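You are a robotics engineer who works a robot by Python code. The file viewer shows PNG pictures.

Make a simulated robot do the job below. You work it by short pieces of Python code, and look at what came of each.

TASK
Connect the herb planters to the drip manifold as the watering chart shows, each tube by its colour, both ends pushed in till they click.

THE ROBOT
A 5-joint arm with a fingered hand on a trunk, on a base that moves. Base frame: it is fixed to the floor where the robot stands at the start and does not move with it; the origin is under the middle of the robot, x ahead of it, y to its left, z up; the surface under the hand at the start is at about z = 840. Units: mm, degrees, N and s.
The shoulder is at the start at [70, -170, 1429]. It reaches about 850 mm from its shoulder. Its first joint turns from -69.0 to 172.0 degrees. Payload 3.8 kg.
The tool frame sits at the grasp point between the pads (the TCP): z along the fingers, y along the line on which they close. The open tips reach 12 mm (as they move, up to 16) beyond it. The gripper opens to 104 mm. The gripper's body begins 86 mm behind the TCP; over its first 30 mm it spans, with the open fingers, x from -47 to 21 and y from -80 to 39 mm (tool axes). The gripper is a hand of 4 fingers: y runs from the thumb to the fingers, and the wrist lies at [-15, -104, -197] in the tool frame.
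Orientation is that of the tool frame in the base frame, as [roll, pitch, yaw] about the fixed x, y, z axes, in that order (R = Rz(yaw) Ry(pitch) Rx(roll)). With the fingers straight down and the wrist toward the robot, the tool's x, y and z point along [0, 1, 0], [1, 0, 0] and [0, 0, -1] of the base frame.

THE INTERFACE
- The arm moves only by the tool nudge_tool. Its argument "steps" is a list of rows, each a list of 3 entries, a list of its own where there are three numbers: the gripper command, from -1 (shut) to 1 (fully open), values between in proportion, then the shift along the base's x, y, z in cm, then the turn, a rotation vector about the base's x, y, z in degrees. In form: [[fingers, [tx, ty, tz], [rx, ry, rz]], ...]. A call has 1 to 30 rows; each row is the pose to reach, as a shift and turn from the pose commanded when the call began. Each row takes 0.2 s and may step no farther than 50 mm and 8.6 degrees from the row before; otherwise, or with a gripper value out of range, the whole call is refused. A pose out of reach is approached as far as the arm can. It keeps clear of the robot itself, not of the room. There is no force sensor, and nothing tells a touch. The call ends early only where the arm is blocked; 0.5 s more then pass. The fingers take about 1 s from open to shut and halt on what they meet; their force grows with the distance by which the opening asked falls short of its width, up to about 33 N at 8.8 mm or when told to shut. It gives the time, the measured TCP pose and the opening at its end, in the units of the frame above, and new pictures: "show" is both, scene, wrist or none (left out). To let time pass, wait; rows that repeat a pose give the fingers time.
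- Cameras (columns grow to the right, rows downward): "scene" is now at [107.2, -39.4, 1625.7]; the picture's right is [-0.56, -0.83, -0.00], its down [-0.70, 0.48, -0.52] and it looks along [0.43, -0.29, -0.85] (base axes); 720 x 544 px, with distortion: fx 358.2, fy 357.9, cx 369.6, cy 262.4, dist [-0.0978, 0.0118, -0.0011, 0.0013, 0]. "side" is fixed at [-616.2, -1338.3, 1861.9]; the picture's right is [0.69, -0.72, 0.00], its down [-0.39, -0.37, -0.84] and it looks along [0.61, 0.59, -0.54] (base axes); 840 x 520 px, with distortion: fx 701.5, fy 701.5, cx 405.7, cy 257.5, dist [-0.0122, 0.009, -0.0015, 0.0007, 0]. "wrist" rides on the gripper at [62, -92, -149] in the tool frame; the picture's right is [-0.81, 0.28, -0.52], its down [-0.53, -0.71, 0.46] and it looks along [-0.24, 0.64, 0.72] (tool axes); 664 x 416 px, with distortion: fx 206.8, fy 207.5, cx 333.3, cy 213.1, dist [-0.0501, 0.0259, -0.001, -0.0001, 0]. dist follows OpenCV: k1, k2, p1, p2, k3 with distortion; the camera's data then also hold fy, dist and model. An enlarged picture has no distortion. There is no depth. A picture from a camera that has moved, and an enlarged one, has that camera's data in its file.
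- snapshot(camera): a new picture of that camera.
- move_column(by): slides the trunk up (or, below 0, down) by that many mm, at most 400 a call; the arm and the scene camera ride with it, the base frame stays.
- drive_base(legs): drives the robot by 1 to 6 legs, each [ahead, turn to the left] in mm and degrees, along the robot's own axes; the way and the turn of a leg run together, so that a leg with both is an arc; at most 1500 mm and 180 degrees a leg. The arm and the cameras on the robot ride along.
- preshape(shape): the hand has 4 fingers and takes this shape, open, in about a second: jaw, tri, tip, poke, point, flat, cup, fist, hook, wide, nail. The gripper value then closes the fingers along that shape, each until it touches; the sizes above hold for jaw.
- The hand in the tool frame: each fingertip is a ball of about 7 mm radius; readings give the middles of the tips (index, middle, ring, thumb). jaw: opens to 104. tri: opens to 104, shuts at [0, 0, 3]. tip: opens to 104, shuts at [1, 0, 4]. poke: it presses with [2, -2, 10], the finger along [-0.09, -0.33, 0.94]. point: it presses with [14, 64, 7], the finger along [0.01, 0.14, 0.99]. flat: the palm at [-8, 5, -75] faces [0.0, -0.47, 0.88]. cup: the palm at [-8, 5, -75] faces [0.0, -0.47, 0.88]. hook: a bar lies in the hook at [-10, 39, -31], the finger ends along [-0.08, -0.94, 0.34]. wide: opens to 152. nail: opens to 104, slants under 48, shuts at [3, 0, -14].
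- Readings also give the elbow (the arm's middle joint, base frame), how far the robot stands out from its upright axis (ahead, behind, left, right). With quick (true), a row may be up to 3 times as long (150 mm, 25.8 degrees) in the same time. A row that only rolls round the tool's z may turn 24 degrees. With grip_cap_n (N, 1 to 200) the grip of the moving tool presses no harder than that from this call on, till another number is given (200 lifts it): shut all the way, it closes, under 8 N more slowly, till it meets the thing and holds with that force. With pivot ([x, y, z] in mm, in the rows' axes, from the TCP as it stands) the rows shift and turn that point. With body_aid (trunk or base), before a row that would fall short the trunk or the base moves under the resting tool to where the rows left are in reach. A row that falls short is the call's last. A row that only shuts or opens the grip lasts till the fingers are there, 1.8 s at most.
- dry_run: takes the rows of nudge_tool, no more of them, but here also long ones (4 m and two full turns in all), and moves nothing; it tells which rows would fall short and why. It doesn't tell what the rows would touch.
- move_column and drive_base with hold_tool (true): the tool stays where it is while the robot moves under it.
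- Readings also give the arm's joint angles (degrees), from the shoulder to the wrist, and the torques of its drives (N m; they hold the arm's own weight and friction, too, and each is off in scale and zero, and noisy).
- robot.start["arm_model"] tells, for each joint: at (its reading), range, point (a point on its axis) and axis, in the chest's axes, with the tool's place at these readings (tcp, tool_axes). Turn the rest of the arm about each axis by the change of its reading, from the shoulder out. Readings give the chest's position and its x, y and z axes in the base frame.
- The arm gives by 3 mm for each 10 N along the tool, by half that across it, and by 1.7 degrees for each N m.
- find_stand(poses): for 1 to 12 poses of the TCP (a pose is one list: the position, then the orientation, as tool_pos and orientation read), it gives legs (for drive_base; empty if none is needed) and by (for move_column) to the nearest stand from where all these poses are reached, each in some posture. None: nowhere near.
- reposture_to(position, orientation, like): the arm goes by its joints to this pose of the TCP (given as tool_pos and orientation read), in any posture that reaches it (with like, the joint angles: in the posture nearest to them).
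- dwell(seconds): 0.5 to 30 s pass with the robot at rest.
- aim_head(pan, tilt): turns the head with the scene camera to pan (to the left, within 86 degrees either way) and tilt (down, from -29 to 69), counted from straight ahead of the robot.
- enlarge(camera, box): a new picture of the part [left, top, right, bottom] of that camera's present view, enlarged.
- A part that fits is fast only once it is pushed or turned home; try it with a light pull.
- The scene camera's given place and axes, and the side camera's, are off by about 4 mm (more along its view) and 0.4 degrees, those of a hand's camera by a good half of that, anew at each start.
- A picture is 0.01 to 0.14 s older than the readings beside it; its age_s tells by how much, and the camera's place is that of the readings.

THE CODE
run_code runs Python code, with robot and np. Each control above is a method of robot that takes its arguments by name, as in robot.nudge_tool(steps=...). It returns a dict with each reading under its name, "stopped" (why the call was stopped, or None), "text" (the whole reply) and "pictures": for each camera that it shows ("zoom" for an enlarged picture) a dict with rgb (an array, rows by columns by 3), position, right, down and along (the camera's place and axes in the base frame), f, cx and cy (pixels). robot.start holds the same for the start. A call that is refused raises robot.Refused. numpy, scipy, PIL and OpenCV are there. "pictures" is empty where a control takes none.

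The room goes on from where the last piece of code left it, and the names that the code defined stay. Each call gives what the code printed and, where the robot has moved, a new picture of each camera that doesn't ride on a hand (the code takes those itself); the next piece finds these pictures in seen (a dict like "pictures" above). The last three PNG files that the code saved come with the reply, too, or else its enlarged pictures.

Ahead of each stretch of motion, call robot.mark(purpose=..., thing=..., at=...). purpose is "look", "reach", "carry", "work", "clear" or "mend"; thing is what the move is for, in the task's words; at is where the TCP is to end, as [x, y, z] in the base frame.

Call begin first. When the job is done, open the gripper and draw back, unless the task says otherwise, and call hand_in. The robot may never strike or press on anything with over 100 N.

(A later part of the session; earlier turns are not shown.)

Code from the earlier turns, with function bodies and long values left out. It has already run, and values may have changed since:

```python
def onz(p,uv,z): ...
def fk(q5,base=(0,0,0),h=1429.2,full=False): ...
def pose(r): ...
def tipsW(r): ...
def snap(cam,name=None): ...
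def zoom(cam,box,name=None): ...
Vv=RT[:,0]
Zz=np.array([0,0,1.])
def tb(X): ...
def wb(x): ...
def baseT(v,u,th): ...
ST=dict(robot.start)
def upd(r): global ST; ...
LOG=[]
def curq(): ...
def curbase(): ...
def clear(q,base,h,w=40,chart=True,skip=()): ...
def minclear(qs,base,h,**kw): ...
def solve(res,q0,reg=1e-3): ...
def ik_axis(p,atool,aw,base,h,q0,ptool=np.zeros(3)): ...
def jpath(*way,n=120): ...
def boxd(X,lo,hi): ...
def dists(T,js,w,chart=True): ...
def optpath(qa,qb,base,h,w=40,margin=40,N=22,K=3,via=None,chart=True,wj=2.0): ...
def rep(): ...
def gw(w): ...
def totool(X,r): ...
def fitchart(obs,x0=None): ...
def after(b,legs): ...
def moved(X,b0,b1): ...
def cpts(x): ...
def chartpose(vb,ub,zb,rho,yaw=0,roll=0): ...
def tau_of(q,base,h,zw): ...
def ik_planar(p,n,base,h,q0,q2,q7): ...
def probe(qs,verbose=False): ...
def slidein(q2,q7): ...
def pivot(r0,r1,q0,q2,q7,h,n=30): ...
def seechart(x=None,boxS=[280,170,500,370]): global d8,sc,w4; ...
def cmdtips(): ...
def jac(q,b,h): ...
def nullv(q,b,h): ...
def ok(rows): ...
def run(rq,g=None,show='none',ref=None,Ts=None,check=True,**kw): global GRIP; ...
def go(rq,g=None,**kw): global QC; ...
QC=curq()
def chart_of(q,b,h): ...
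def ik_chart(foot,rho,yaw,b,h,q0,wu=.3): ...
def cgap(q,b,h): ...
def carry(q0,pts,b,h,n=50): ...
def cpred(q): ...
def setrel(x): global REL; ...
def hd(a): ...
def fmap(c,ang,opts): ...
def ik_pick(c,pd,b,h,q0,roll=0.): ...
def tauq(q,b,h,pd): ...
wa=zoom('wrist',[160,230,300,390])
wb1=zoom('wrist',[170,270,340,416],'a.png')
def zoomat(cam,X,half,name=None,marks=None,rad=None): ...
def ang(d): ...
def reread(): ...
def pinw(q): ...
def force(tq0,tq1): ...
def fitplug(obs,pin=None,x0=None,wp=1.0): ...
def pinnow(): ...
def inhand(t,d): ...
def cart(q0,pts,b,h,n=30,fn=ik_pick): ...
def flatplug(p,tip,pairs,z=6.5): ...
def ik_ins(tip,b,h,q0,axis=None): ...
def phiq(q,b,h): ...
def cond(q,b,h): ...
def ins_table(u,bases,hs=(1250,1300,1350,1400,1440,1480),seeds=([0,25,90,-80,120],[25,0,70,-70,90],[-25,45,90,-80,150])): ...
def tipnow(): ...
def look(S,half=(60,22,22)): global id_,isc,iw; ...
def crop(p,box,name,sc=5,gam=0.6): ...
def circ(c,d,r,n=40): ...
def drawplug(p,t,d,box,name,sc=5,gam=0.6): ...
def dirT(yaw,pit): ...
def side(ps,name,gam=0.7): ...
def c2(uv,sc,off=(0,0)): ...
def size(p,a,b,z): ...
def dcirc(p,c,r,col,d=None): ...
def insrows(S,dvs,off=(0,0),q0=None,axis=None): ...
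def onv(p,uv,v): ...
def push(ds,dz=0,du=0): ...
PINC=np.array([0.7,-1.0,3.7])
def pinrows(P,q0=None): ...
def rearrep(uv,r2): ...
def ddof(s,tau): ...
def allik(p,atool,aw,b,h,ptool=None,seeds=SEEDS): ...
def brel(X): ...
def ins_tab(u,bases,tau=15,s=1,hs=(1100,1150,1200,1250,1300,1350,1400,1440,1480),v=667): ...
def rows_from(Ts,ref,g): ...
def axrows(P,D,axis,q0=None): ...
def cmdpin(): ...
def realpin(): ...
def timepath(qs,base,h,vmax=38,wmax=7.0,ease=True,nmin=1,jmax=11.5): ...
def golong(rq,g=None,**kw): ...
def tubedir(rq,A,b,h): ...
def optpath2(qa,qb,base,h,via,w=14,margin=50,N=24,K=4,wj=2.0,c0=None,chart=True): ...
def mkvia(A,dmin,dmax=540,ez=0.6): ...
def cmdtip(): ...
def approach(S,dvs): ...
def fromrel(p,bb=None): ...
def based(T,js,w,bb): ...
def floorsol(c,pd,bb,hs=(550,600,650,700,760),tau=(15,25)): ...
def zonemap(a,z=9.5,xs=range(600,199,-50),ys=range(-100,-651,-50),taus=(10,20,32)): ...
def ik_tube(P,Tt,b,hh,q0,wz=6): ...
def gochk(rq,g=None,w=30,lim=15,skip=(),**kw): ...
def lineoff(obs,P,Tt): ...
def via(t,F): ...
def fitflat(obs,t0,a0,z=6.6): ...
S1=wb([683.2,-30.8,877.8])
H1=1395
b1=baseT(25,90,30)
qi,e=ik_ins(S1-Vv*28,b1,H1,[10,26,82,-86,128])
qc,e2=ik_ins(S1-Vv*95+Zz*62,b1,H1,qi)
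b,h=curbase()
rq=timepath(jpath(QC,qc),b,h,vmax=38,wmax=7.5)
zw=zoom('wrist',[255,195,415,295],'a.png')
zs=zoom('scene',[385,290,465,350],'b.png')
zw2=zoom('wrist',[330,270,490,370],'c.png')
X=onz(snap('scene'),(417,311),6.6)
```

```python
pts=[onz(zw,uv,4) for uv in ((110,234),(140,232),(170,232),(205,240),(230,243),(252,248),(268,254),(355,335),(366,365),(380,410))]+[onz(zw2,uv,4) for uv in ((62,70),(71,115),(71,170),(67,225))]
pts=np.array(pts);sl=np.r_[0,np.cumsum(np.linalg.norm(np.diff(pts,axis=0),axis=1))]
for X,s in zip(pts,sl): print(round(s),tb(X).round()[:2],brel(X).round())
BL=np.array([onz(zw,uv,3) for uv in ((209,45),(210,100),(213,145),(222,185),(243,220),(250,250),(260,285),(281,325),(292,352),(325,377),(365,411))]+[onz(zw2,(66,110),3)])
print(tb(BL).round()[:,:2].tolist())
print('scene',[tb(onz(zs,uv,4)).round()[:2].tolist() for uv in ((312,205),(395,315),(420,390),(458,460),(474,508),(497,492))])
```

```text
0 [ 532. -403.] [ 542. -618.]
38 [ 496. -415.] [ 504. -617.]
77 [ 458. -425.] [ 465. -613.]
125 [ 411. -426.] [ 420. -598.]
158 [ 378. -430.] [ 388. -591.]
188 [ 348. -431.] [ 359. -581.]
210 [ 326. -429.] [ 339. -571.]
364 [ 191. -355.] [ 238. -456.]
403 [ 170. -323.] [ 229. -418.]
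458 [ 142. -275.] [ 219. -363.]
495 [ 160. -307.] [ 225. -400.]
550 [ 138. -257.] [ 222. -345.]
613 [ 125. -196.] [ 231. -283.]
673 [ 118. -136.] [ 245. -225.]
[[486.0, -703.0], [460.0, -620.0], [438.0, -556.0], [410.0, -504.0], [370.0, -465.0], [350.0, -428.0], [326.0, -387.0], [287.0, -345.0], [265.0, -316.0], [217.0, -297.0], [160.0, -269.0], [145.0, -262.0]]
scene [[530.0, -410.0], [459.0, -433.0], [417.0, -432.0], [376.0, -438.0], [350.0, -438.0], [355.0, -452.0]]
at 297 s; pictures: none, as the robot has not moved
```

```python
for i,r in enumerate(LOG):
    if r.get('shape')=='nail' or (r.get('shape')=='tip' and r['tool_pos'][2]<70):
        T=pose(r);ft=np.array(r['fingertips'])[[0,3]];W=ft@T[:3,:3].T+T[:3,3]
        print(i,r['shape'],r['time_s'],'w',r['width'],'tcp',tb(T[:3,3]).round(1),'tips tool',ft.tolist(),'tips z',W[:,2].round(1),'tau %.0f phi %.0f dir %.0f'%(np.degrees(np.arcsin(T[2,0])),np.degrees(np.arcsin(T[2,1])),ang(T[:3,0])))
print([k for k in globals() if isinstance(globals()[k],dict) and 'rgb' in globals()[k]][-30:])
side([wa,wb1],'a.png')
```

```text
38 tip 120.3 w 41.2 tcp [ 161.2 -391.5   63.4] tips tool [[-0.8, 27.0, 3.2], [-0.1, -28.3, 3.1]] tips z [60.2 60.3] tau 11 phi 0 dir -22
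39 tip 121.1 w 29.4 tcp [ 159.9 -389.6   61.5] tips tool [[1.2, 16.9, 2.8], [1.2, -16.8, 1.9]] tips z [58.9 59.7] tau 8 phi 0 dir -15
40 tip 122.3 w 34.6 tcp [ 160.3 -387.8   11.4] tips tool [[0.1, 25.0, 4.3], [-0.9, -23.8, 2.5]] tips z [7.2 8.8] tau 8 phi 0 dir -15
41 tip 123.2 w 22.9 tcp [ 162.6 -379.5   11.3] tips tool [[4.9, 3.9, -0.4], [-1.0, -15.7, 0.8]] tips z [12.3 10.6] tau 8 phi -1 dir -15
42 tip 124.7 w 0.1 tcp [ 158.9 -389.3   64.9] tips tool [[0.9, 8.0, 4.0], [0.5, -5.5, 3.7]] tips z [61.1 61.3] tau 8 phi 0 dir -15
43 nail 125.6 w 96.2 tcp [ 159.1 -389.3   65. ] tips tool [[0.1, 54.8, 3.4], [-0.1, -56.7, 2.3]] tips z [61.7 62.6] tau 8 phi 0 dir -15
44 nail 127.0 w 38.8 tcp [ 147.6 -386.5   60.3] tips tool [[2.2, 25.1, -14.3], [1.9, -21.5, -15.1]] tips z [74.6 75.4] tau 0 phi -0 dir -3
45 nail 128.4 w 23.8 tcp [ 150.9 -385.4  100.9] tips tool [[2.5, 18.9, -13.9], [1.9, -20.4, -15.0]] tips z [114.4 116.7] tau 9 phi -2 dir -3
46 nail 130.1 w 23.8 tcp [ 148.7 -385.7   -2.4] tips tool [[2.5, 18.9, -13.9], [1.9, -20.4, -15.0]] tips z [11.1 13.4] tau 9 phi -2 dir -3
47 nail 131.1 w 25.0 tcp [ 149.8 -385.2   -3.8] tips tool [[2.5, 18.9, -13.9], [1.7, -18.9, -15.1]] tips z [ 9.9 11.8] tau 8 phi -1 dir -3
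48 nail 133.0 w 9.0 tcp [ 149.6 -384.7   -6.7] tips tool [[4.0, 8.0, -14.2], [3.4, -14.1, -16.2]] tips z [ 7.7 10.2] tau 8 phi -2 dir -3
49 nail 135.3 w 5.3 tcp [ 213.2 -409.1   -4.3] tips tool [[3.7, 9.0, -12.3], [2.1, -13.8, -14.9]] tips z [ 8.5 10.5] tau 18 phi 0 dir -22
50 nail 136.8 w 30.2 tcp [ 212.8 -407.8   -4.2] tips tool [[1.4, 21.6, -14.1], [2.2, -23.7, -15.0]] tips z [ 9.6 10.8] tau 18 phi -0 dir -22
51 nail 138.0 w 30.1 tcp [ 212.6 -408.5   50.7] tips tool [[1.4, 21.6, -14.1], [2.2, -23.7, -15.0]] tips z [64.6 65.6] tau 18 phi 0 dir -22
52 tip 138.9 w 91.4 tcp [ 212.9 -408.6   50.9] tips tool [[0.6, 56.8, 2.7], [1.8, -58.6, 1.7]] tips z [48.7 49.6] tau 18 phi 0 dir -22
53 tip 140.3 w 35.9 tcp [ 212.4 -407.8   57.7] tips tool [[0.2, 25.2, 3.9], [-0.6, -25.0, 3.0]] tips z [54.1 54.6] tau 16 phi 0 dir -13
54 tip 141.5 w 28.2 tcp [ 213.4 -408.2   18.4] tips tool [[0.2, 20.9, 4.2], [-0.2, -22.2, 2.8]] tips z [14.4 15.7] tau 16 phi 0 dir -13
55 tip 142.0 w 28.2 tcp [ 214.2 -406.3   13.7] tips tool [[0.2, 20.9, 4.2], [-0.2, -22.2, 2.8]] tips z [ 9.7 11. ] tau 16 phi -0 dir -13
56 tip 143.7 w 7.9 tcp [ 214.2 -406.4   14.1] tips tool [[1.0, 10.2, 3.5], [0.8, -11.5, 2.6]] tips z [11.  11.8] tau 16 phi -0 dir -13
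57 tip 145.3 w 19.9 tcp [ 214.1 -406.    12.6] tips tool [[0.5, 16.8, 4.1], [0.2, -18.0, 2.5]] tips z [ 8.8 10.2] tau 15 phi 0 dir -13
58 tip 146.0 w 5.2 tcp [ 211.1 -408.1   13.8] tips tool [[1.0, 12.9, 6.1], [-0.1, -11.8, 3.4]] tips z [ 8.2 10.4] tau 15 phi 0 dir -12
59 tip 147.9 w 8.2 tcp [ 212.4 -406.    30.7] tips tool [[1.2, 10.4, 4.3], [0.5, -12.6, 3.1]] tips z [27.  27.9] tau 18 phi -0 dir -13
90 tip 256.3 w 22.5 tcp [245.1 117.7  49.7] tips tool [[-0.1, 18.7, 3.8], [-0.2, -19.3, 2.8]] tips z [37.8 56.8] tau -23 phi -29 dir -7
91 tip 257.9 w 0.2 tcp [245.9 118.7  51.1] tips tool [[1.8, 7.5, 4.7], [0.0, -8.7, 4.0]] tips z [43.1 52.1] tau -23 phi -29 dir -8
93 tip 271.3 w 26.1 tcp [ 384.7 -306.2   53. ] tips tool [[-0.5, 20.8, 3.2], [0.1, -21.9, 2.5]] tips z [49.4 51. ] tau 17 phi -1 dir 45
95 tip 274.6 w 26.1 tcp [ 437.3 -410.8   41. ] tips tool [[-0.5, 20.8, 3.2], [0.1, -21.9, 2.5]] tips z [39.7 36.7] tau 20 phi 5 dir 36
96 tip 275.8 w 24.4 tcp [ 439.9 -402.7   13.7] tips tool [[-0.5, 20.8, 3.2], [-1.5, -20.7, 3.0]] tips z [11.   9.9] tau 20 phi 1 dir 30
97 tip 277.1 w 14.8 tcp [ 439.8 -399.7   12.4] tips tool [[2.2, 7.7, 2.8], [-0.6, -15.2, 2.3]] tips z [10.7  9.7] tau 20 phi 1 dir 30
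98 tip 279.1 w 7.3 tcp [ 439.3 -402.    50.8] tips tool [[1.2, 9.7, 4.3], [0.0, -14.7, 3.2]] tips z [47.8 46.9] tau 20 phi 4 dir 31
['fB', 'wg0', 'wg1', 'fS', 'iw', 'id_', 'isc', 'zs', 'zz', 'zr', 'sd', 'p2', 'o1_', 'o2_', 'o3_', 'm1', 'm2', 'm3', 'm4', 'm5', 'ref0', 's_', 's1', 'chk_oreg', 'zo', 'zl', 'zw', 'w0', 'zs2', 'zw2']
at 297 s; pictures: a.png
```

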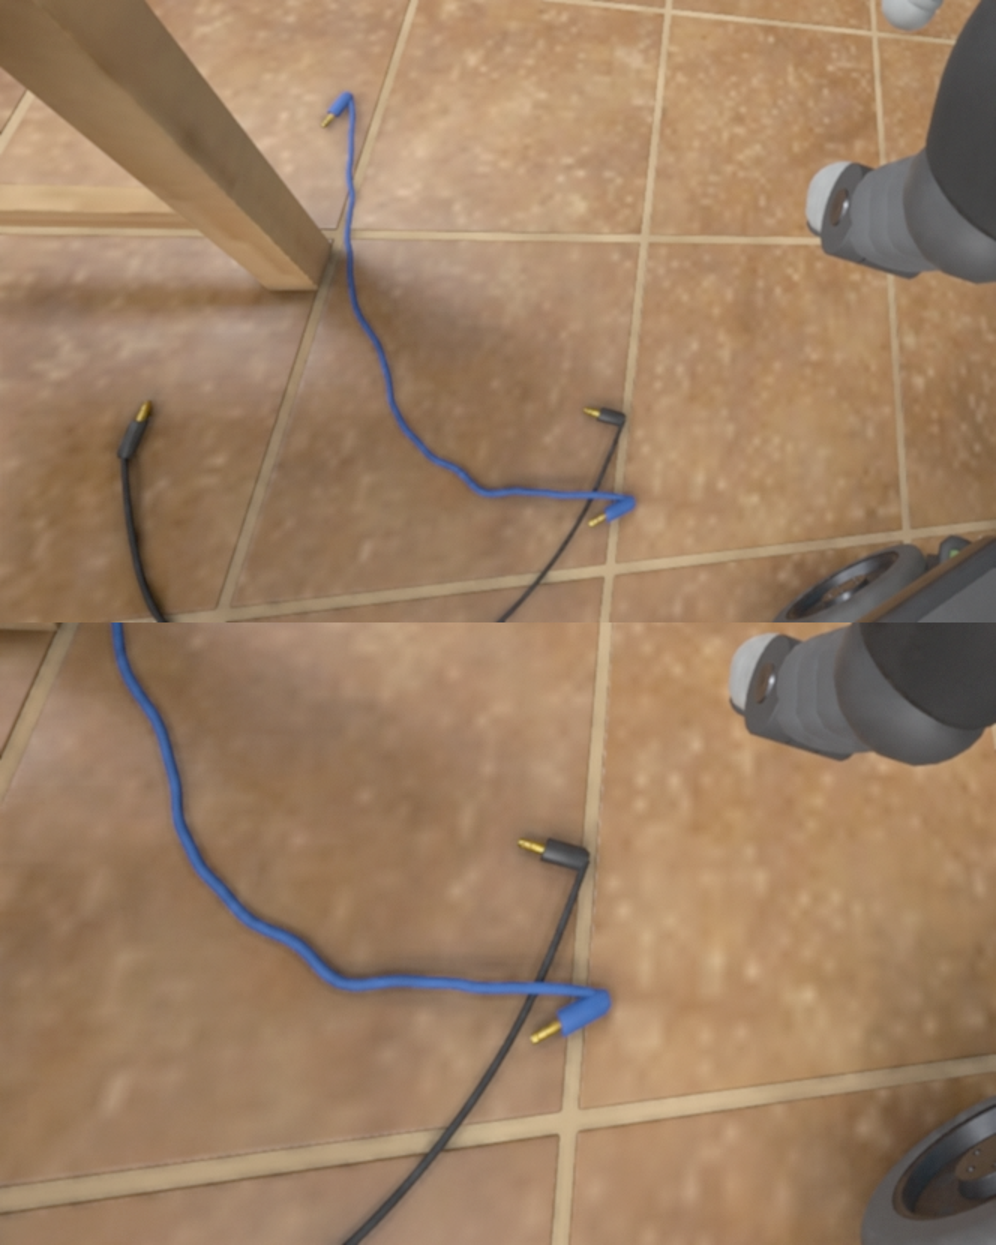

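```python
tpL=onz(zs,(259,147),6.6);rL=onz(zs,(310,203),6.6);tw=onz(zw,(76,239),6.6);rw=onz(zw,(110,234),6.6)
print(tb(tpL),ang(tpL-rL),tb(tw),ang(tw-rw))
pd=(tpL-rL)/np.linalg.norm(tpL-rL);tp=(tpL+tw)/2;c=tp-pd*29+Zz*2.5;D15=ddof(1,15)
b,h=curbase()
for legs in ([[130,0]],[[160,0]],[[150,-6]],[[170,5]]):
    bn=after(b,legs);print(legs,tb([bn[0],bn[1],0]).round())
    for hh in (555,590,620):
        o=[]
        for ta in (10,15,20):
            q,e=ik_axis(c,ddof(1,ta),pd,bn,hh,[8,35,50,-30,80],PINC);cl=clear(q,bn,hh,w=26);o.append('%d %s e%.0f phi%.0f cl%d'%(ta,q.round().astype(int),e,phiq(q,bn,hh),min(cl['legR'][0],cl['barR'][0])))
        print('  ',hh,' | '.join(o))
zb2=zoom('wrist',[335,285,415,335],'a.png')
```

```text
[ 568.1 -392.5    6.6] 23.38413076601277 [ 571.4 -385.     6.6] 23.296616038894268
[[130, 0]] [-67.  36.   0.]
   555 10 [  6  41  58 -53  89] e0 phi4 cl46 | 15 [  3  42  60 -48  95] e0 phi5 cl44 | 20 [  0  42  61 -43 100] e0 phi4 cl41
   590 10 [ 12  38  45 -45  86] e0 phi2 cl45 | 15 [  8  39  48 -40  91] e0 phi2 cl43 | 20 [  5  39  49 -35  96] e0 phi2 cl40
   620 10 [ 21  36  27 -34  81] e0 phi-1 cl44 | 15 [ 16  36  32 -31  87] e0 phi-0 cl42 | 20 [ 13  36  34 -26  92] e0 phi0 cl40
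[[160, 0]] [-39.  46.   0.]
   555 10 [ -1  43  65 -54  95] e0 phi6 cl47 | 15 [ -5  44  66 -49 100] e0 phi6 cl44 | 20 [ -7  45  67 -44 105] e0 phi5 cl41
   590 10 [  4  40  54 -47  91] e0 phi3 cl46 | 15 [  0  40  56 -42  96] e0 phi3 cl43 | 20 [ -2  41  56 -36 101] e0 phi3 cl40
   620 10 [ 10  37  41 -39  88] e0 phi1 cl45 | 15 [  6  38  43 -34  93] e0 phi1 cl42 | 20 [  4  38  44 -29  97] e0 phi1 cl40
[[150, -6]] [-46.  35.   0.]
   555 10 [ 10  36  61 -55  83] e0 phi1 cl45 | 15 [  6  37  64 -51  88] e0 phi2 cl43 | 20 [  3  38  65 -46  93] e0 phi3 cl40
   590 10 [ 14  34  49 -48  80] e0 phi-1 cl44 | 15 [ 10  35  52 -43  85] e0 phi0 cl42 | 20 [  8  35  54 -38  90] e0 phi0 cl40
   620 10 [ 21  32  34 -39  77] e0 phi-3 cl44 | 15 [ 16  32  39 -35  82] e0 phi-2 cl41 | 20 [ 13  33  41 -30  87] e0 phi-1 cl38
[[170, 5]] [-32.  56.   0.]
   555 10 [-11  48  67 -52 106] e0 phi9 cl49 | 15 [-14  49  68 -47 111] e0 phi8 cl45 | 20 [-17  50  68 -41 117] e0 phi6 cl42
   590 10 [ -6  44  56 -45 101] e0 phi6 cl47 | 15 [ -8  45  57 -40 107] e0 phi5 cl44 | 20 [-11  45  57 -34 112] e0 phi4 cl41
   620 10 [  1  41  44 -37  97] e0 phi4 cl46 | 15 [ -2  42  45 -33 102] e0 phi3 cl43 | 20 [ -4  42  45 -27 107] e0 phi2 cl40
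at 298 s; pictures: a.png
```

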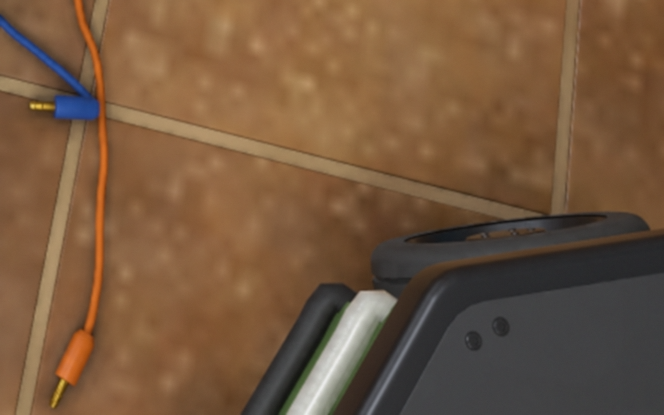

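```python
HF=608;legs=[[140,-3]];bn=after(curbase()[0],legs)
qp,e=ik_axis(c,D15,pd,bn,HF,[8,35,50,-30,80],PINC);print(qp,e,phiq(qp,bn,HF))
robot.mark(purpose='mend',thing='pick up the dropped orange tube plug again',at=[float(x) for x in fk(qp,bn,HF)[:3,3]])
upd(robot.move_column(by=-390));rep()
assert clear(QC,bn,curbase()[1],w=28)['table'][0]>30,clear(QC,bn,curbase()[1],w=28)
upd(robot.drive_base(legs=legs));rep();b,h=curbase()
qh,e=ik_axis(c+Zz*28-pd*6,D15,pd,b,HF,qp,PINC);print(qh,e)
rq=timepath(jpath(QC,qh),b,h,vmax=42,wmax=8.4);print(minclear(rq,b,h,w=28))
gochk(rq,g=np.linspace(-0.85,gw(24),len(rq)),lim=25)
mn=min(v[0] for hh in np.linspace(h,HF,20) for v in clear(QC,b,hh,w=24).values());print(mn);assert mn>20
upd(robot.move_column(by=HF-curbase()[1]));rep();b,h=curbase()
iw=zoomat('wrist',c,62,'a.png',np.array([tp,c]))
isc=zoomat('scene',c,40,'b.png',np.array([tp,c]))
print(tb(realpin()))
```

```text
[ 12.8  35.3  42.3 -37.   86.4] 5.281762314334288e-06 -0.041329079050807
t 302.7 tcp(tab) [ 308.1 -224.   556.2] w 0.2 q [  -7.4   28.9  115.7 -103.7  130.2] base(tab) [-188.5   -9.3] th 20.12 h 1004.5 | fk err [-0.2 -0.  -0.4] [-0.   0.2  0.1]
t 304.3 tcp(tab) [ 429.2 -205.9  555.1] w 0.2 q [  -7.4   28.9  115.6 -103.6  130.2] base(tab) [-54.3  35.2] th 17.08 h 1005.1 | fk err [ 0.9 -0.3  0.8] [-0. -0.  0.]
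[  5.7  37.9  56.1 -44.7  90.5] 1.1917031442387073e-05
{'table': (47, 0), 'plR': (237, 4), 'plL': (310, 4), 'man': (221, 4), 'plantsR': (338, 4), 'plantsL': (387, 4), 'legR': (38, 11), 'legL': (362, 0), 'barR': (216, 7), 'barL': (551, 10), 'chart': (287, 4)}
t 307.0 tcp(tab) [ 535.1 -403.7  435.2] w 24.2 q [  5.5  38.   56.2 -44.2  90.1] base(tab) [-54.8  35. ] th 17.07 h 1005.1 | fk err [ 0.3 -1.1  2.3] [-0.1 -0.1 -0. ]
  q-QC [-0.2  0.1  0.1  0.5 -0.4] lag(tab) [-0.2 -0.3 -0.1]
38
t 312.1 tcp(tab) [ 535.4 -405.7   38.6] w 24.3 q [  5.6  38.   56.1 -44.5  89.8] base(tab) [-55.   35.7] th 17.07 h 606.5 | fk err [-0.1  1.2  0.1] [ 0.1 -0.  -0.1]
[ 536.5 -404.2   35.2]
at 312 s; pictures: scene, side, a.png, b.png
```

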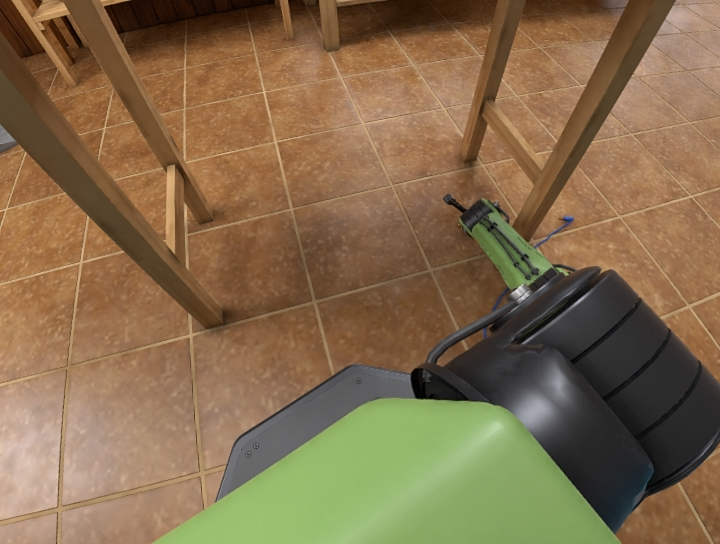

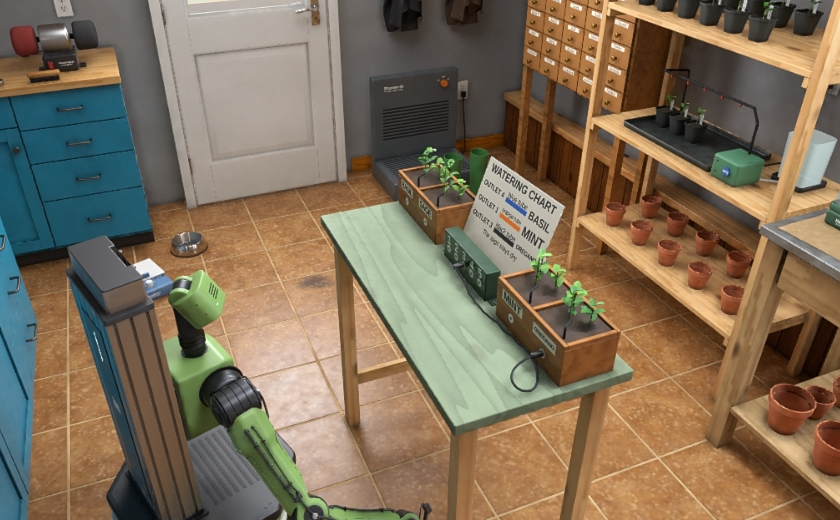

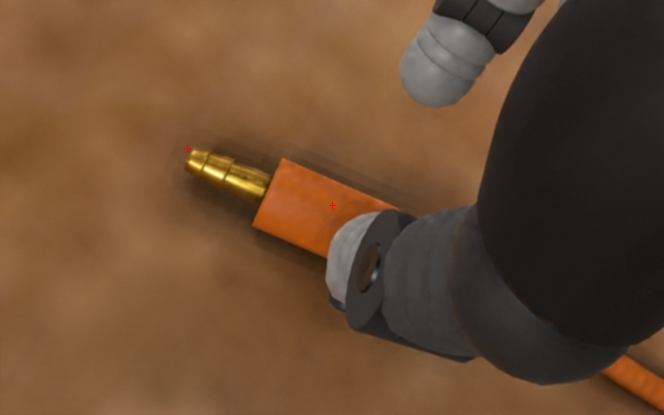

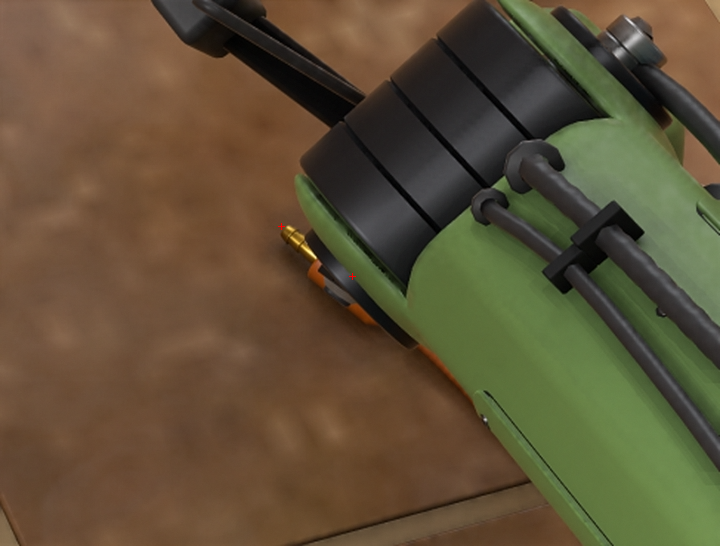

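```python
obs=[(iw,'tip',(189,159)),(iw,'front',(267,192)),(iw,'side',(380,200)),(iw,'side',(320,255)),(iw,'side',(285,160)),(iw,'side',(257,228))]
tp,pd,e=fitflat(obs,tp,pd);print(tb(tp),ang(pd),e)
c=tp-pd*28.5+Zz*2.9
lag=realpin()-cmdpin();print('lag',tb(lag))
D12=ddof(1,12)
rq=axrows([c-lag*0.7+Zz*z for z in (17,8,2.5,0)],D12,pd);print(rq[-1],phiq(rq[-1],b,h))
tq0=np.array(ST['joint torques'])
go(rq,g=[gw(24),gw(23),gw(22),gw(21)])
print('tips',tb(tipsW(ST)[[0,3]]),'pin',tb(realpin()),tb(c),'F',tb(force(tq0,ST['joint torques'])))
iw=zoomat('wrist',c,55,'a.png',np.array([tp,c]))
```

```text
[ 568.1 -387.5    6.6] 24.092220405702484 0.07573683847587949
lag [-0.4 -2.1 -0.4]
[ 13.4  35.1  43.4 -40.5  83.7] -0.17115804801383372
t 313.3 tcp(tab) [ 541.4 -399.    13.3] w 20.6 q [ 13.4  35.   43.3 -40.3  83. ] base(tab) [-55.   35.7] th 17.07 h 606.5 | fk err [ 0.2  0.9 -1.1] [-0.1 -0.  -0. ]
  q-QC [ 0.  -0.1 -0.1  0.2 -0.7] lag(tab) [-0.3  1.  -1. ]
tips [[ 549.4 -415.4    9.2]
 [ 534.4 -381.8   10.7]] pin [ 542.3 -397.5    9.8] [ 542.1 -399.1    9.5] F [ 0.1 -1.2  0.3]
at 313 s; pictures: scene, side, a.png
```

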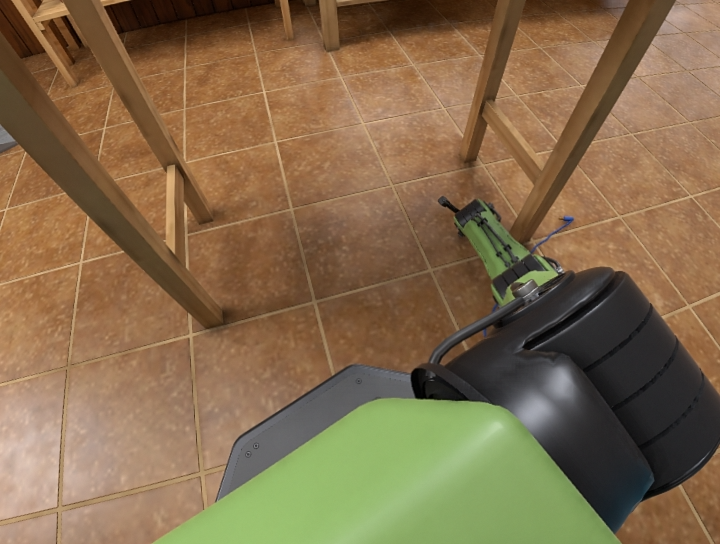

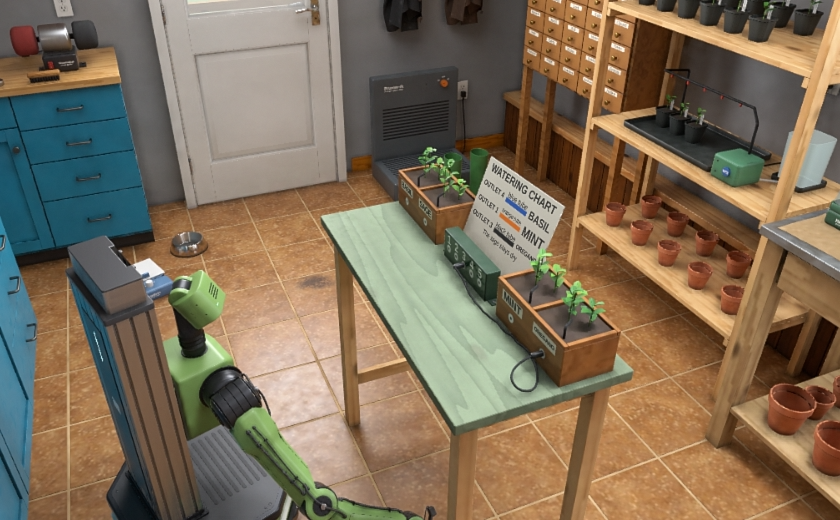

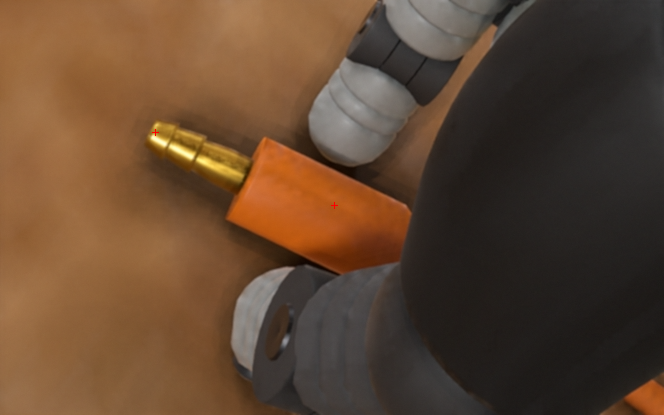

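```python
p=cmdpin()-Zz*1.3
go(axrows([p,p],D12,pd),g=[gw(17),-1],grip_cap_n=7.5)
print('tips',tb(tipsW(ST)[[0,3]]),ST['fingertips'],'F',tb(force(tq0,ST['joint torques'])))
wg0=zoomat('wrist',realpin(),55,'a.png')
```

```text
t 315.0 tcp(tab) [ 541.9 -398.8   12.9] w 9.8 q [ 13.7  35.   42.7 -40.   82.8] base(tab) [-55.2  35.9] th 17.08 h 606.5 | fk err [-0.5  0.1 -1.1] [-0.2  0.   0. ]
  q-QC [ 0.1 -0.  -0.1  0.2 -0.7] lag(tab) [-0.   0.  -0.2]
tips [[ 546.7 -406.2   10.6]
 [ 534.7 -386.4    9.5]] [[0.8, 8.7, 2.5], [-8.2, -4.1, -53.3], [-24.5, -7.0, -60.4], [-2.0, -14.3, 3.1]] F [-1.3  0.1  3.7]
at 315 s; pictures: scene, side, a.png
```

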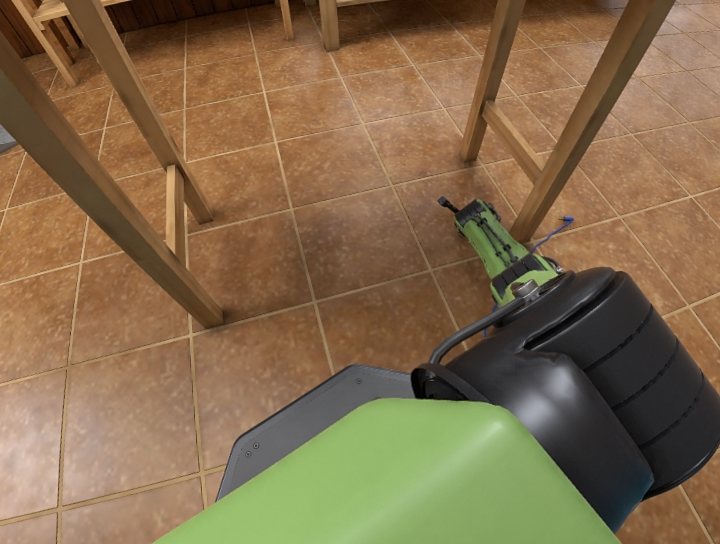

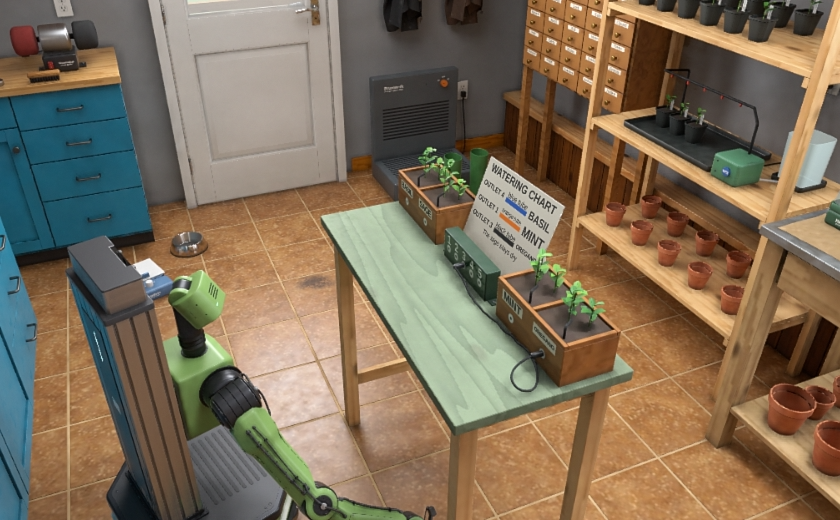

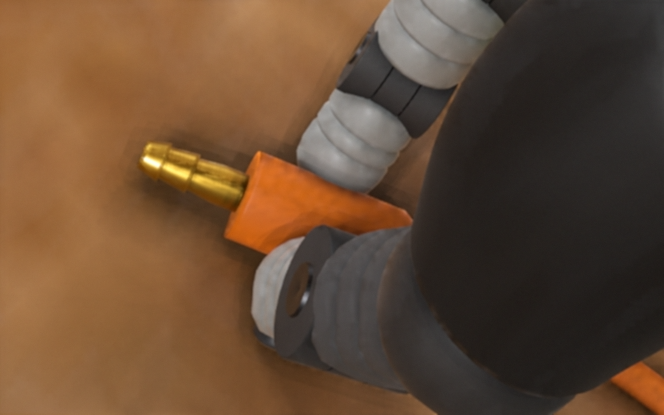

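```python
p=cmdpin()
go(axrows([p+Zz*z-pd*k for z,k in ((1.5,0),(3.5,0),(7,0),(14,2),(28,8),(48,18),(64,28),(70,32))],D12,pd))
wg1=zoomat('wrist',realpin(),55,'a.png');isc=zoomat('scene',realpin(),30,'c.png')
print(ST['fingertips'])
```

```text
t 317.1 tcp(tab) [ 512.3 -412.2   82.7] w 7.9 q [ -3.5  43.1  72.6 -55.6  94. ] base(tab) [-55.   35.7] th 17.08 h 606.5 | fk err [ 0.4  0.7 -1.6] [ 0.   0.1 -0. ]
  q-QC [ 0.1 -0.1 -0.2  0.2 -0.6] lag(tab) [ 0.2  0.4 -1. ]
[[1.5, 11.1, 4.5], [-7.4, -2.5, -55.2], [-25.1, -6.3, -61.8], [-0.2, -12.8, 3.4]]
at 317 s; pictures: scene, side, a.png, c.png
```

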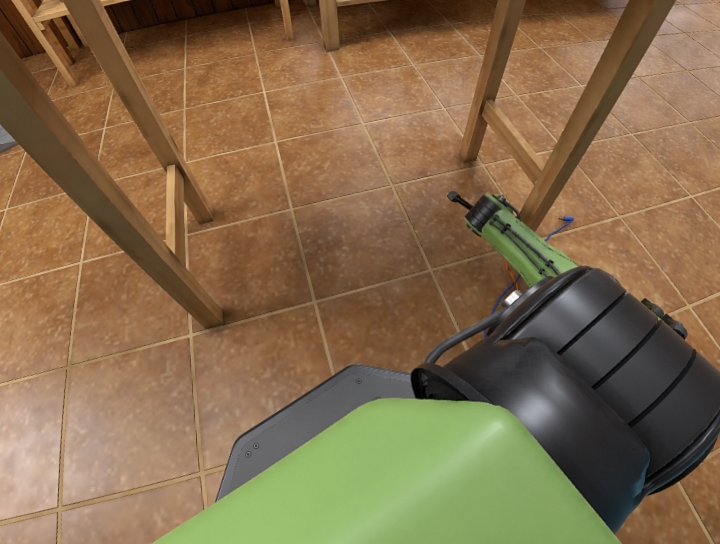

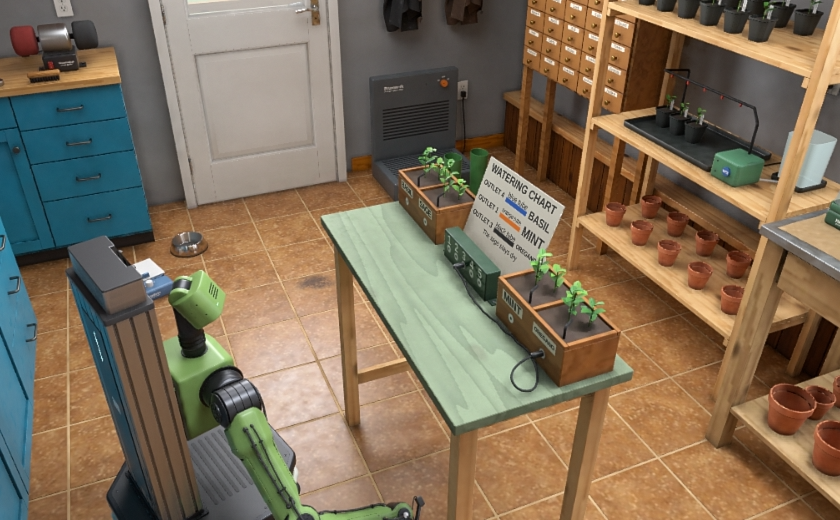

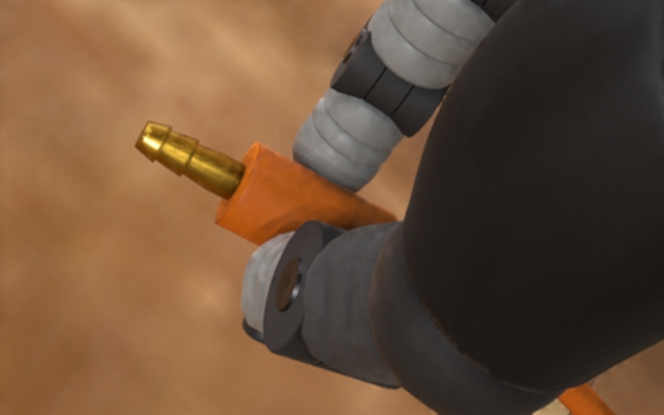

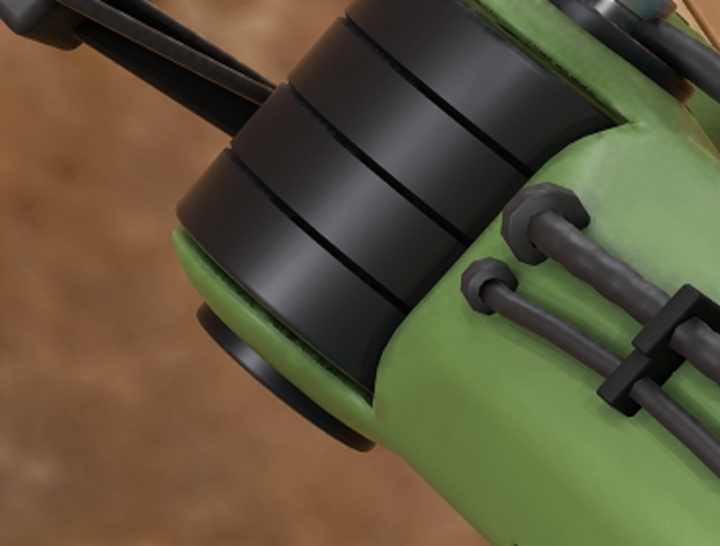

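```python
b,h=curbase()
qc,e=ik_axis(wb([345,-385,150]),D12,dirT(22,0),b,h,QC,PINC);print(qc,e)
rq=timepath(jpath(QC,qc),b,h,vmax=32,wmax=7)
print([(q.round().tolist(),based(*fk(q,b,h,True),14,b)[0].min().round()) for q in rq[::2]])
mc=[clear(qc,b,hh,w=14)['table'][0] for hh in range(600,1400,25)];print(min(mc));assert min(mc)>35
robot.mark(purpose='carry',thing='orange tube plug to outlet 1',at=[float(x) for x in fk(qi,b1,H1)[:3,3]])
gochk(rq,w=14,lim=25)
assert ST['width']>3
upd(robot.move_column(by=395));rep()
iw=zoomat('wrist',realpin(),55,'a.png')
if ST['width']>3:
    upd(robot.move_column(by=min(400,H1-curbase()[1])));rep()
    iw=zoomat('wrist',realpin(),55,'b.png');id_=zoomat('side',realpin(),28,'c.png')
```

```text
[-52.1  70.9 116.9 -74.3 143.7] 0.00010810139251243053
[([-6.0, 45.0, 75.0, -57.0, 97.0], np.float64(92.0)), ([-19.0, 52.0, 86.0, -62.0, 110.0], np.float64(129.0)), ([-34.0, 60.0, 100.0, -67.0, 125.0], np.float64(145.0)), ([-47.0, 68.0, 112.0, -72.0, 138.0], np.float64(127.0)), ([-52.0, 71.0, 117.0, -74.0, 144.0], np.float64(108.0))]
72
Traceback (most recent call last):
  File "code178", line 7, in <module>
    gochk(rq,w=14,lim=25)
    ~~~~~^^^^^^^^^^^^^^^^
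  File "code154", line 8, in gochk
    assert not bad,bad
           ^^^^^^^
AssertionError: {'legR': (11, 11)}
at 317 s; pictures: none, as the robot has not moved
```

```python
qc,e=ik_axis(wb([350,-310,150]),D12,dirT(12,0),b,h,QC,PINC);print(qc,e)
def via(t,F): return np.array([2*max(0,40-based(T,js,14,b)[0].min()) for T,js in F])
path=optpath2(QC,qc,b,h,via,K=2,margin=45)
rq=timepath(path,b,h,vmax=32,wmax=7)
bc=[based(*fk(q,b,h,True),14,b)[0].min().round() for q in rq];print(bc,minclear(rq,b,h,w=14)['legR']);assert min(bc)>25
mc=[clear(qc,b,hh,w=14)['table'][0] for hh in range(600,1400,25)];print(min(mc));assert min(mc)>35
gochk(rq,w=14,lim=25)
assert ST['width']>3
upd(robot.move_column(by=395));rep()
iw=zoomat('wrist',realpin(),55,'a.png')
if ST['width']>3:
    upd(robot.move_column(by=min(400,H1-curbase()[1])));rep()
    iw=zoomat('wrist',realpin(),55,'b.png');id_=zoomat('side',realpin(),28,'c.png')
```

```text
[-31.7  48.8 122.1 -93.2 124.6] 2.8493340945039226e-05
[np.float64(81.0), np.float64(80.0), np.float64(79.0), np.float64(83.0), np.float64(92.0), np.float64(87.0), np.float64(84.0), np.float64(85.0), np.float64(86.0)] (43, 11)
50
t 319.4 tcp(tab) [ 348.7 -312.2  153.4] w 8.2 q [-31.8  48.9 122.2 -93.3 123.9] base(tab) [-55.   35.7] th 17.07 h 606.5 | fk err [-0.3  1.2  0.3] [-0.   0.1 -0.1]
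  q-QC [-0.1  0.1  0.1 -0.1 -0.7] lag(tab) [-0.8 -0.2  0.1]
t 324.5 tcp(tab) [ 348.  -312.5  548.1] w 0.1 q [-31.8  48.9 122.  -93.1 123.9] base(tab) [-54.3  35.2] th 17.07 h 1002.6 | fk err [ 0.9 -0.4  0.9] [-0.1 -0.  -0.1]
at 325 s; pictures: scene, side, a.png
```

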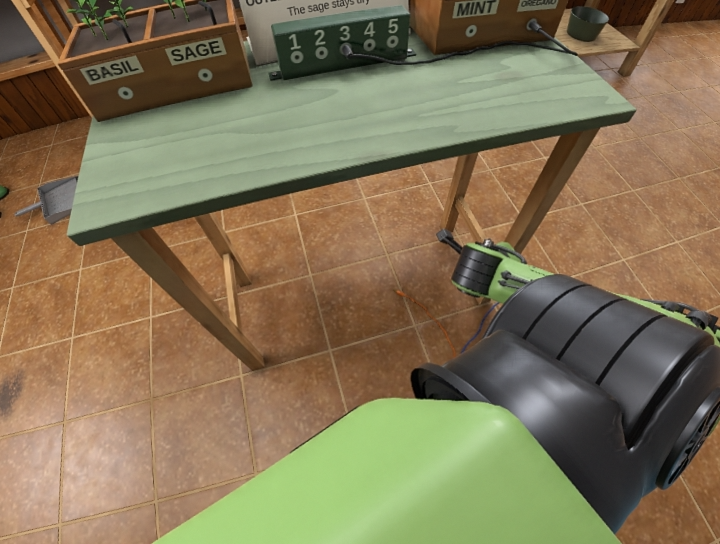

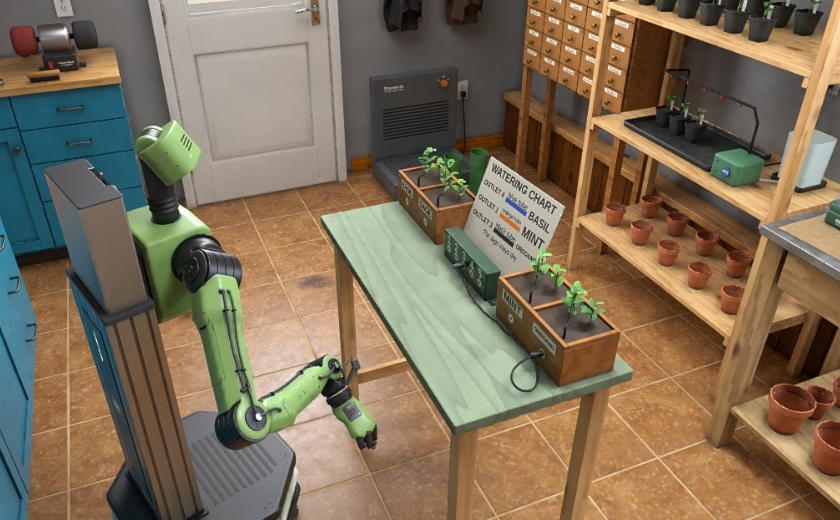

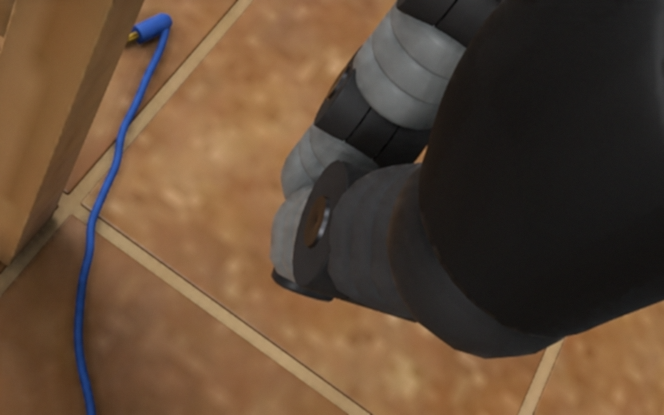

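```python
zs=zoom('scene',[375,270,495,360],'a.png');iw=snap('wrist','b.png');zs3=zoom('scene',[380,277,425,311],'c.png')
X=onz(snap('scene'),(400,293),6.6);print(tb(X),brel(X))
```

```text
[ 593.3 -254.5    6.6] [ 534. -467.]
at 329 s; pictures: a.png, b.png, c.png
```

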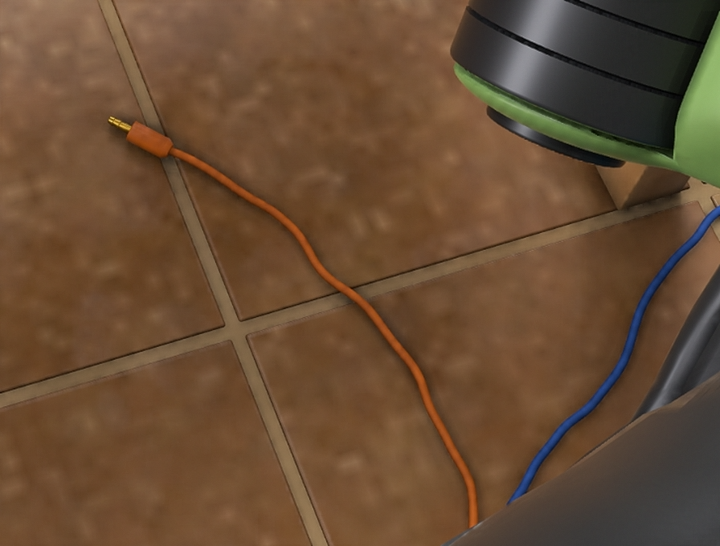

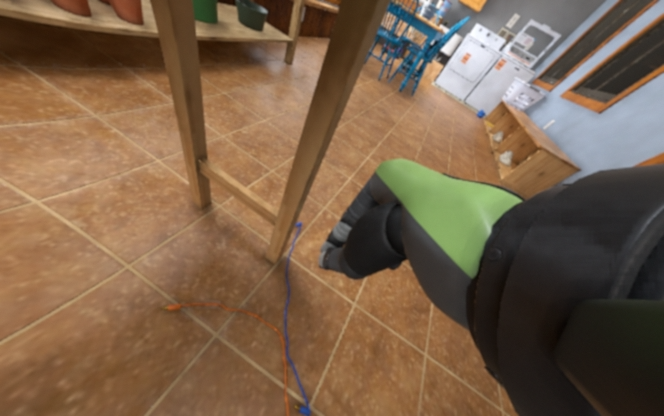

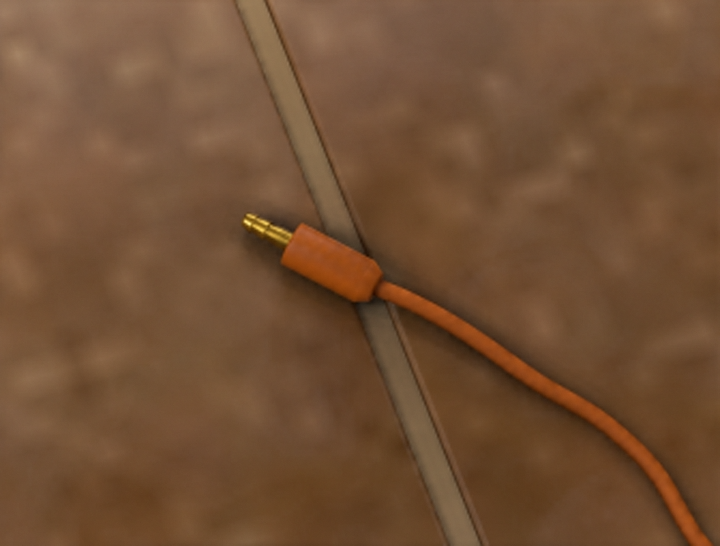

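```python
zw=zoom('wrist',[250,350,355,416],'a.png')
print([tb(onz(iw,uv,5)).round() for uv in ((303,411),(287,410),(285,380),(280,335))])
id_=zoom('side',[240,455,345,520],'b.png')
```

```text
[array([ 162., -244.,    5.]), array([ 199., -227.,    5.]), array([ 239., -272.,    5.]), array([ 314., -349.,    5.])]
at 331 s; pictures: a.png, b.png
```

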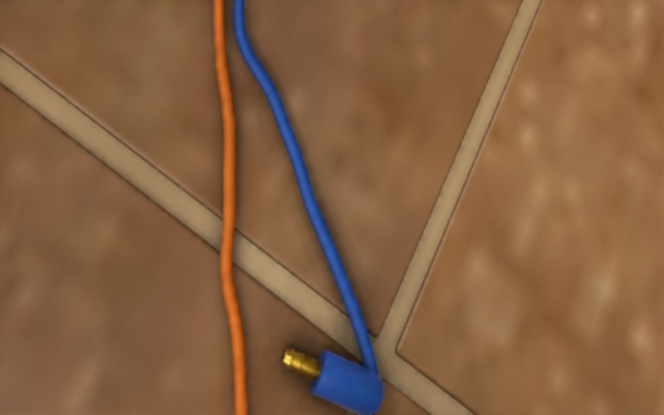

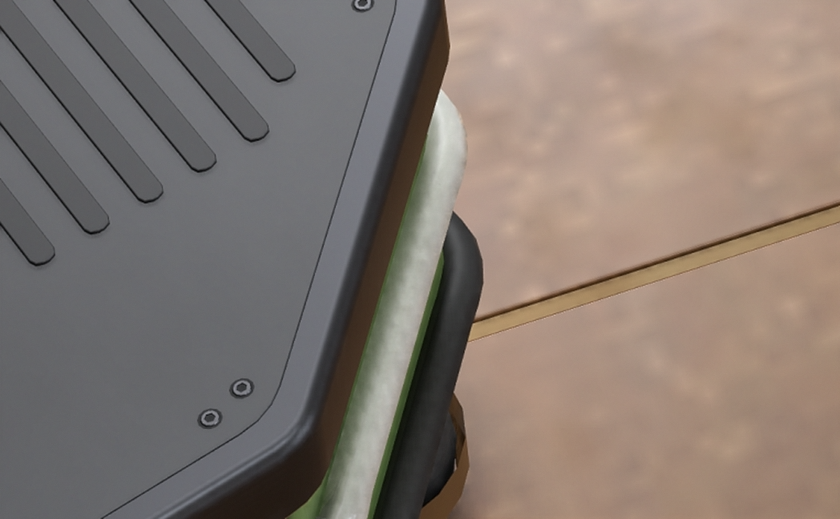

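```python
tp=onz(zs3,(244,219),6.6);rL=onz(zs3,(378,288),6.6);pd=(tp-rL)/np.linalg.norm(tp-rL);print(tb(tp),ang(pd),np.linalg.norm(tp-rL))
PINT=PINC.copy();PINN=np.array([2.4,-1.0,-14.5])
c=tp-pd*30+Zz*3
b,h=curbase()
for hh in (570,605,640):
    o=[]
    for ta in (0,8,15,22):
        q,e=ik_axis(c,ddof(1,ta),pd,b,hh,[8,35,50,-30,80],PINN);o.append('%d %s e%.0f phi%.0f'%(ta,q.round().astype(int),e,phiq(q,b,hh)))
    print('  ',hh,' | '.join(o))
```

```text
[ 613.1 -235.8    6.6] 42.239006933883644 44.41248751299195
   570 0 [ 28  25  43 -57  56] e0 phi-10 | 8 [ 20  26  52 -51  63] e0 phi-5 | 15 [ 15  27  56 -43  69] e0 phi-1 | 22 [ 12  27  57 -35  75] e0 phi1
   605 0 [ 39  24  15 -41  52] e3 phi-13 | 8 [ 26  24  35 -41  61] e0 phi-7 | 15 [ 20  25  41 -35  67] e0 phi-3 | 22 [ 17  25  43 -27  72] e0 phi-1
   640 0 [ 36  23  13 -33  53] e22 phi-11 | 8 [ 35  23  12 -26  58] e11 phi-8 | 15 [ 33  23  12 -17  62] e4 phi-5 | 22 [31 23 11 -8 67] e2 phi-2
at 331 s; pictures: none, as the robot has not moved
```

```python
HF=604;PINC=PINN
qp,e=ik_axis(c,D15,pd,b,HF,[20,25,41,-35,67],PINN)
qh,e=ik_axis(c+Zz*30-pd*6,D15,pd,b,HF,qp,PINN);print(qh,e)
path=optpath2(QC,qh,b,h,None,w=50,margin=50,K=2)
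rq=timepath(path,b,h,vmax=42,wmax=8.4);print(len(rq),minclear(rq,b,h,w=50),clear(QC,b,h,w=104))
robot.mark(purpose='mend',thing='pick up the dropped orange tube plug with the nails',at=[float(x) for x in fk(qp,b,HF)[:3,3]])
upd(robot.preshape(shape='nail'));rep()
gochk(rq,g=np.interp(np.arange(len(rq)),[0,6],[0.6,gw(24)]),w=50,lim=25)
mn=min(v[0] for hh in np.linspace(h,HF,20) for v in clear(QC,b,hh,w=24).values());print(mn);assert mn>20
upd(robot.move_column(by=max(-400,HF-curbase()[1])));rep();b,h=curbase()
iw=zoomat('wrist',c,62,'a.png',np.array([tp,c]))
isc=zoomat('scene',c,40,'b.png',np.array([tp,c]))
print(tb(realpin()),ST['fingertips'])
```

```text
[ 14.4  27.   55.7 -42.5  69.7] 1.0677535131797976e-05
9 {'table': (100, 0), 'plR': (267, 0), 'plL': (343, 4), 'man': (260, 0), 'plantsR': (372, 0), 'plantsL': (446, 4), 'legR': (137, 11), 'legL': (409, 4), 'barR': (281, 11), 'barL': (527, 10), 'chart': (308, 4)} {'table': (105, 4), 'plR': (335, 4), 'plL': (410, 4), 'man': (325, 4), 'plantsR': (414, 4), 'plantsL': (483, 4), 'legR': (145, 6), 'legL': (443, 4), 'barR': (361, 7), 'barL': (614, 10), 'chart': (401, 4)}
t 332.1 tcp(tab) [ 347.9 -312.3  548.6] w 95.7 q [-31.8  48.9 122.1 -93.2 123.9] base(tab) [-54.4  35.2] th 17.07 h 1002.6 | fk err [ 0.9 -0.2  0.8] [-0.1 -0.  -0.1]
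t 334.7 tcp(tab) [ 586.4 -259.3  421.1] w 25.8 q [ 14.3  27.   55.7 -42.3  69.3] base(tab) [-54.4  35.2] th 17.07 h 1002.6 | fk err [ 1.  -0.6  2. ] [-0.1 -0.1  0.1]
  q-QC [-0.1 -0.  -0.   0.2 -0.4] lag(tab) [-0.3  0.  -0.5]
122
t 339.9 tcp(tab) [ 586.1 -258.9   25.1] w 25.3 q [ 14.1  27.   55.9 -42.4  69.4] base(tab) [-55.5  34.8] th 17.07 h 603.5 | fk err [-1.2 -0.6 -1.7] [-0.1 -0.   0. ]
[ 584.6 -259.3   39.7] [[2.9, 20.0, -14.3], [-9.2, -4.1, -47.4], [-25.2, -6.9, -55.1], [3.5, -20.7, -15.6]]
at 340 s; pictures: scene, side, a.png, b.png
```

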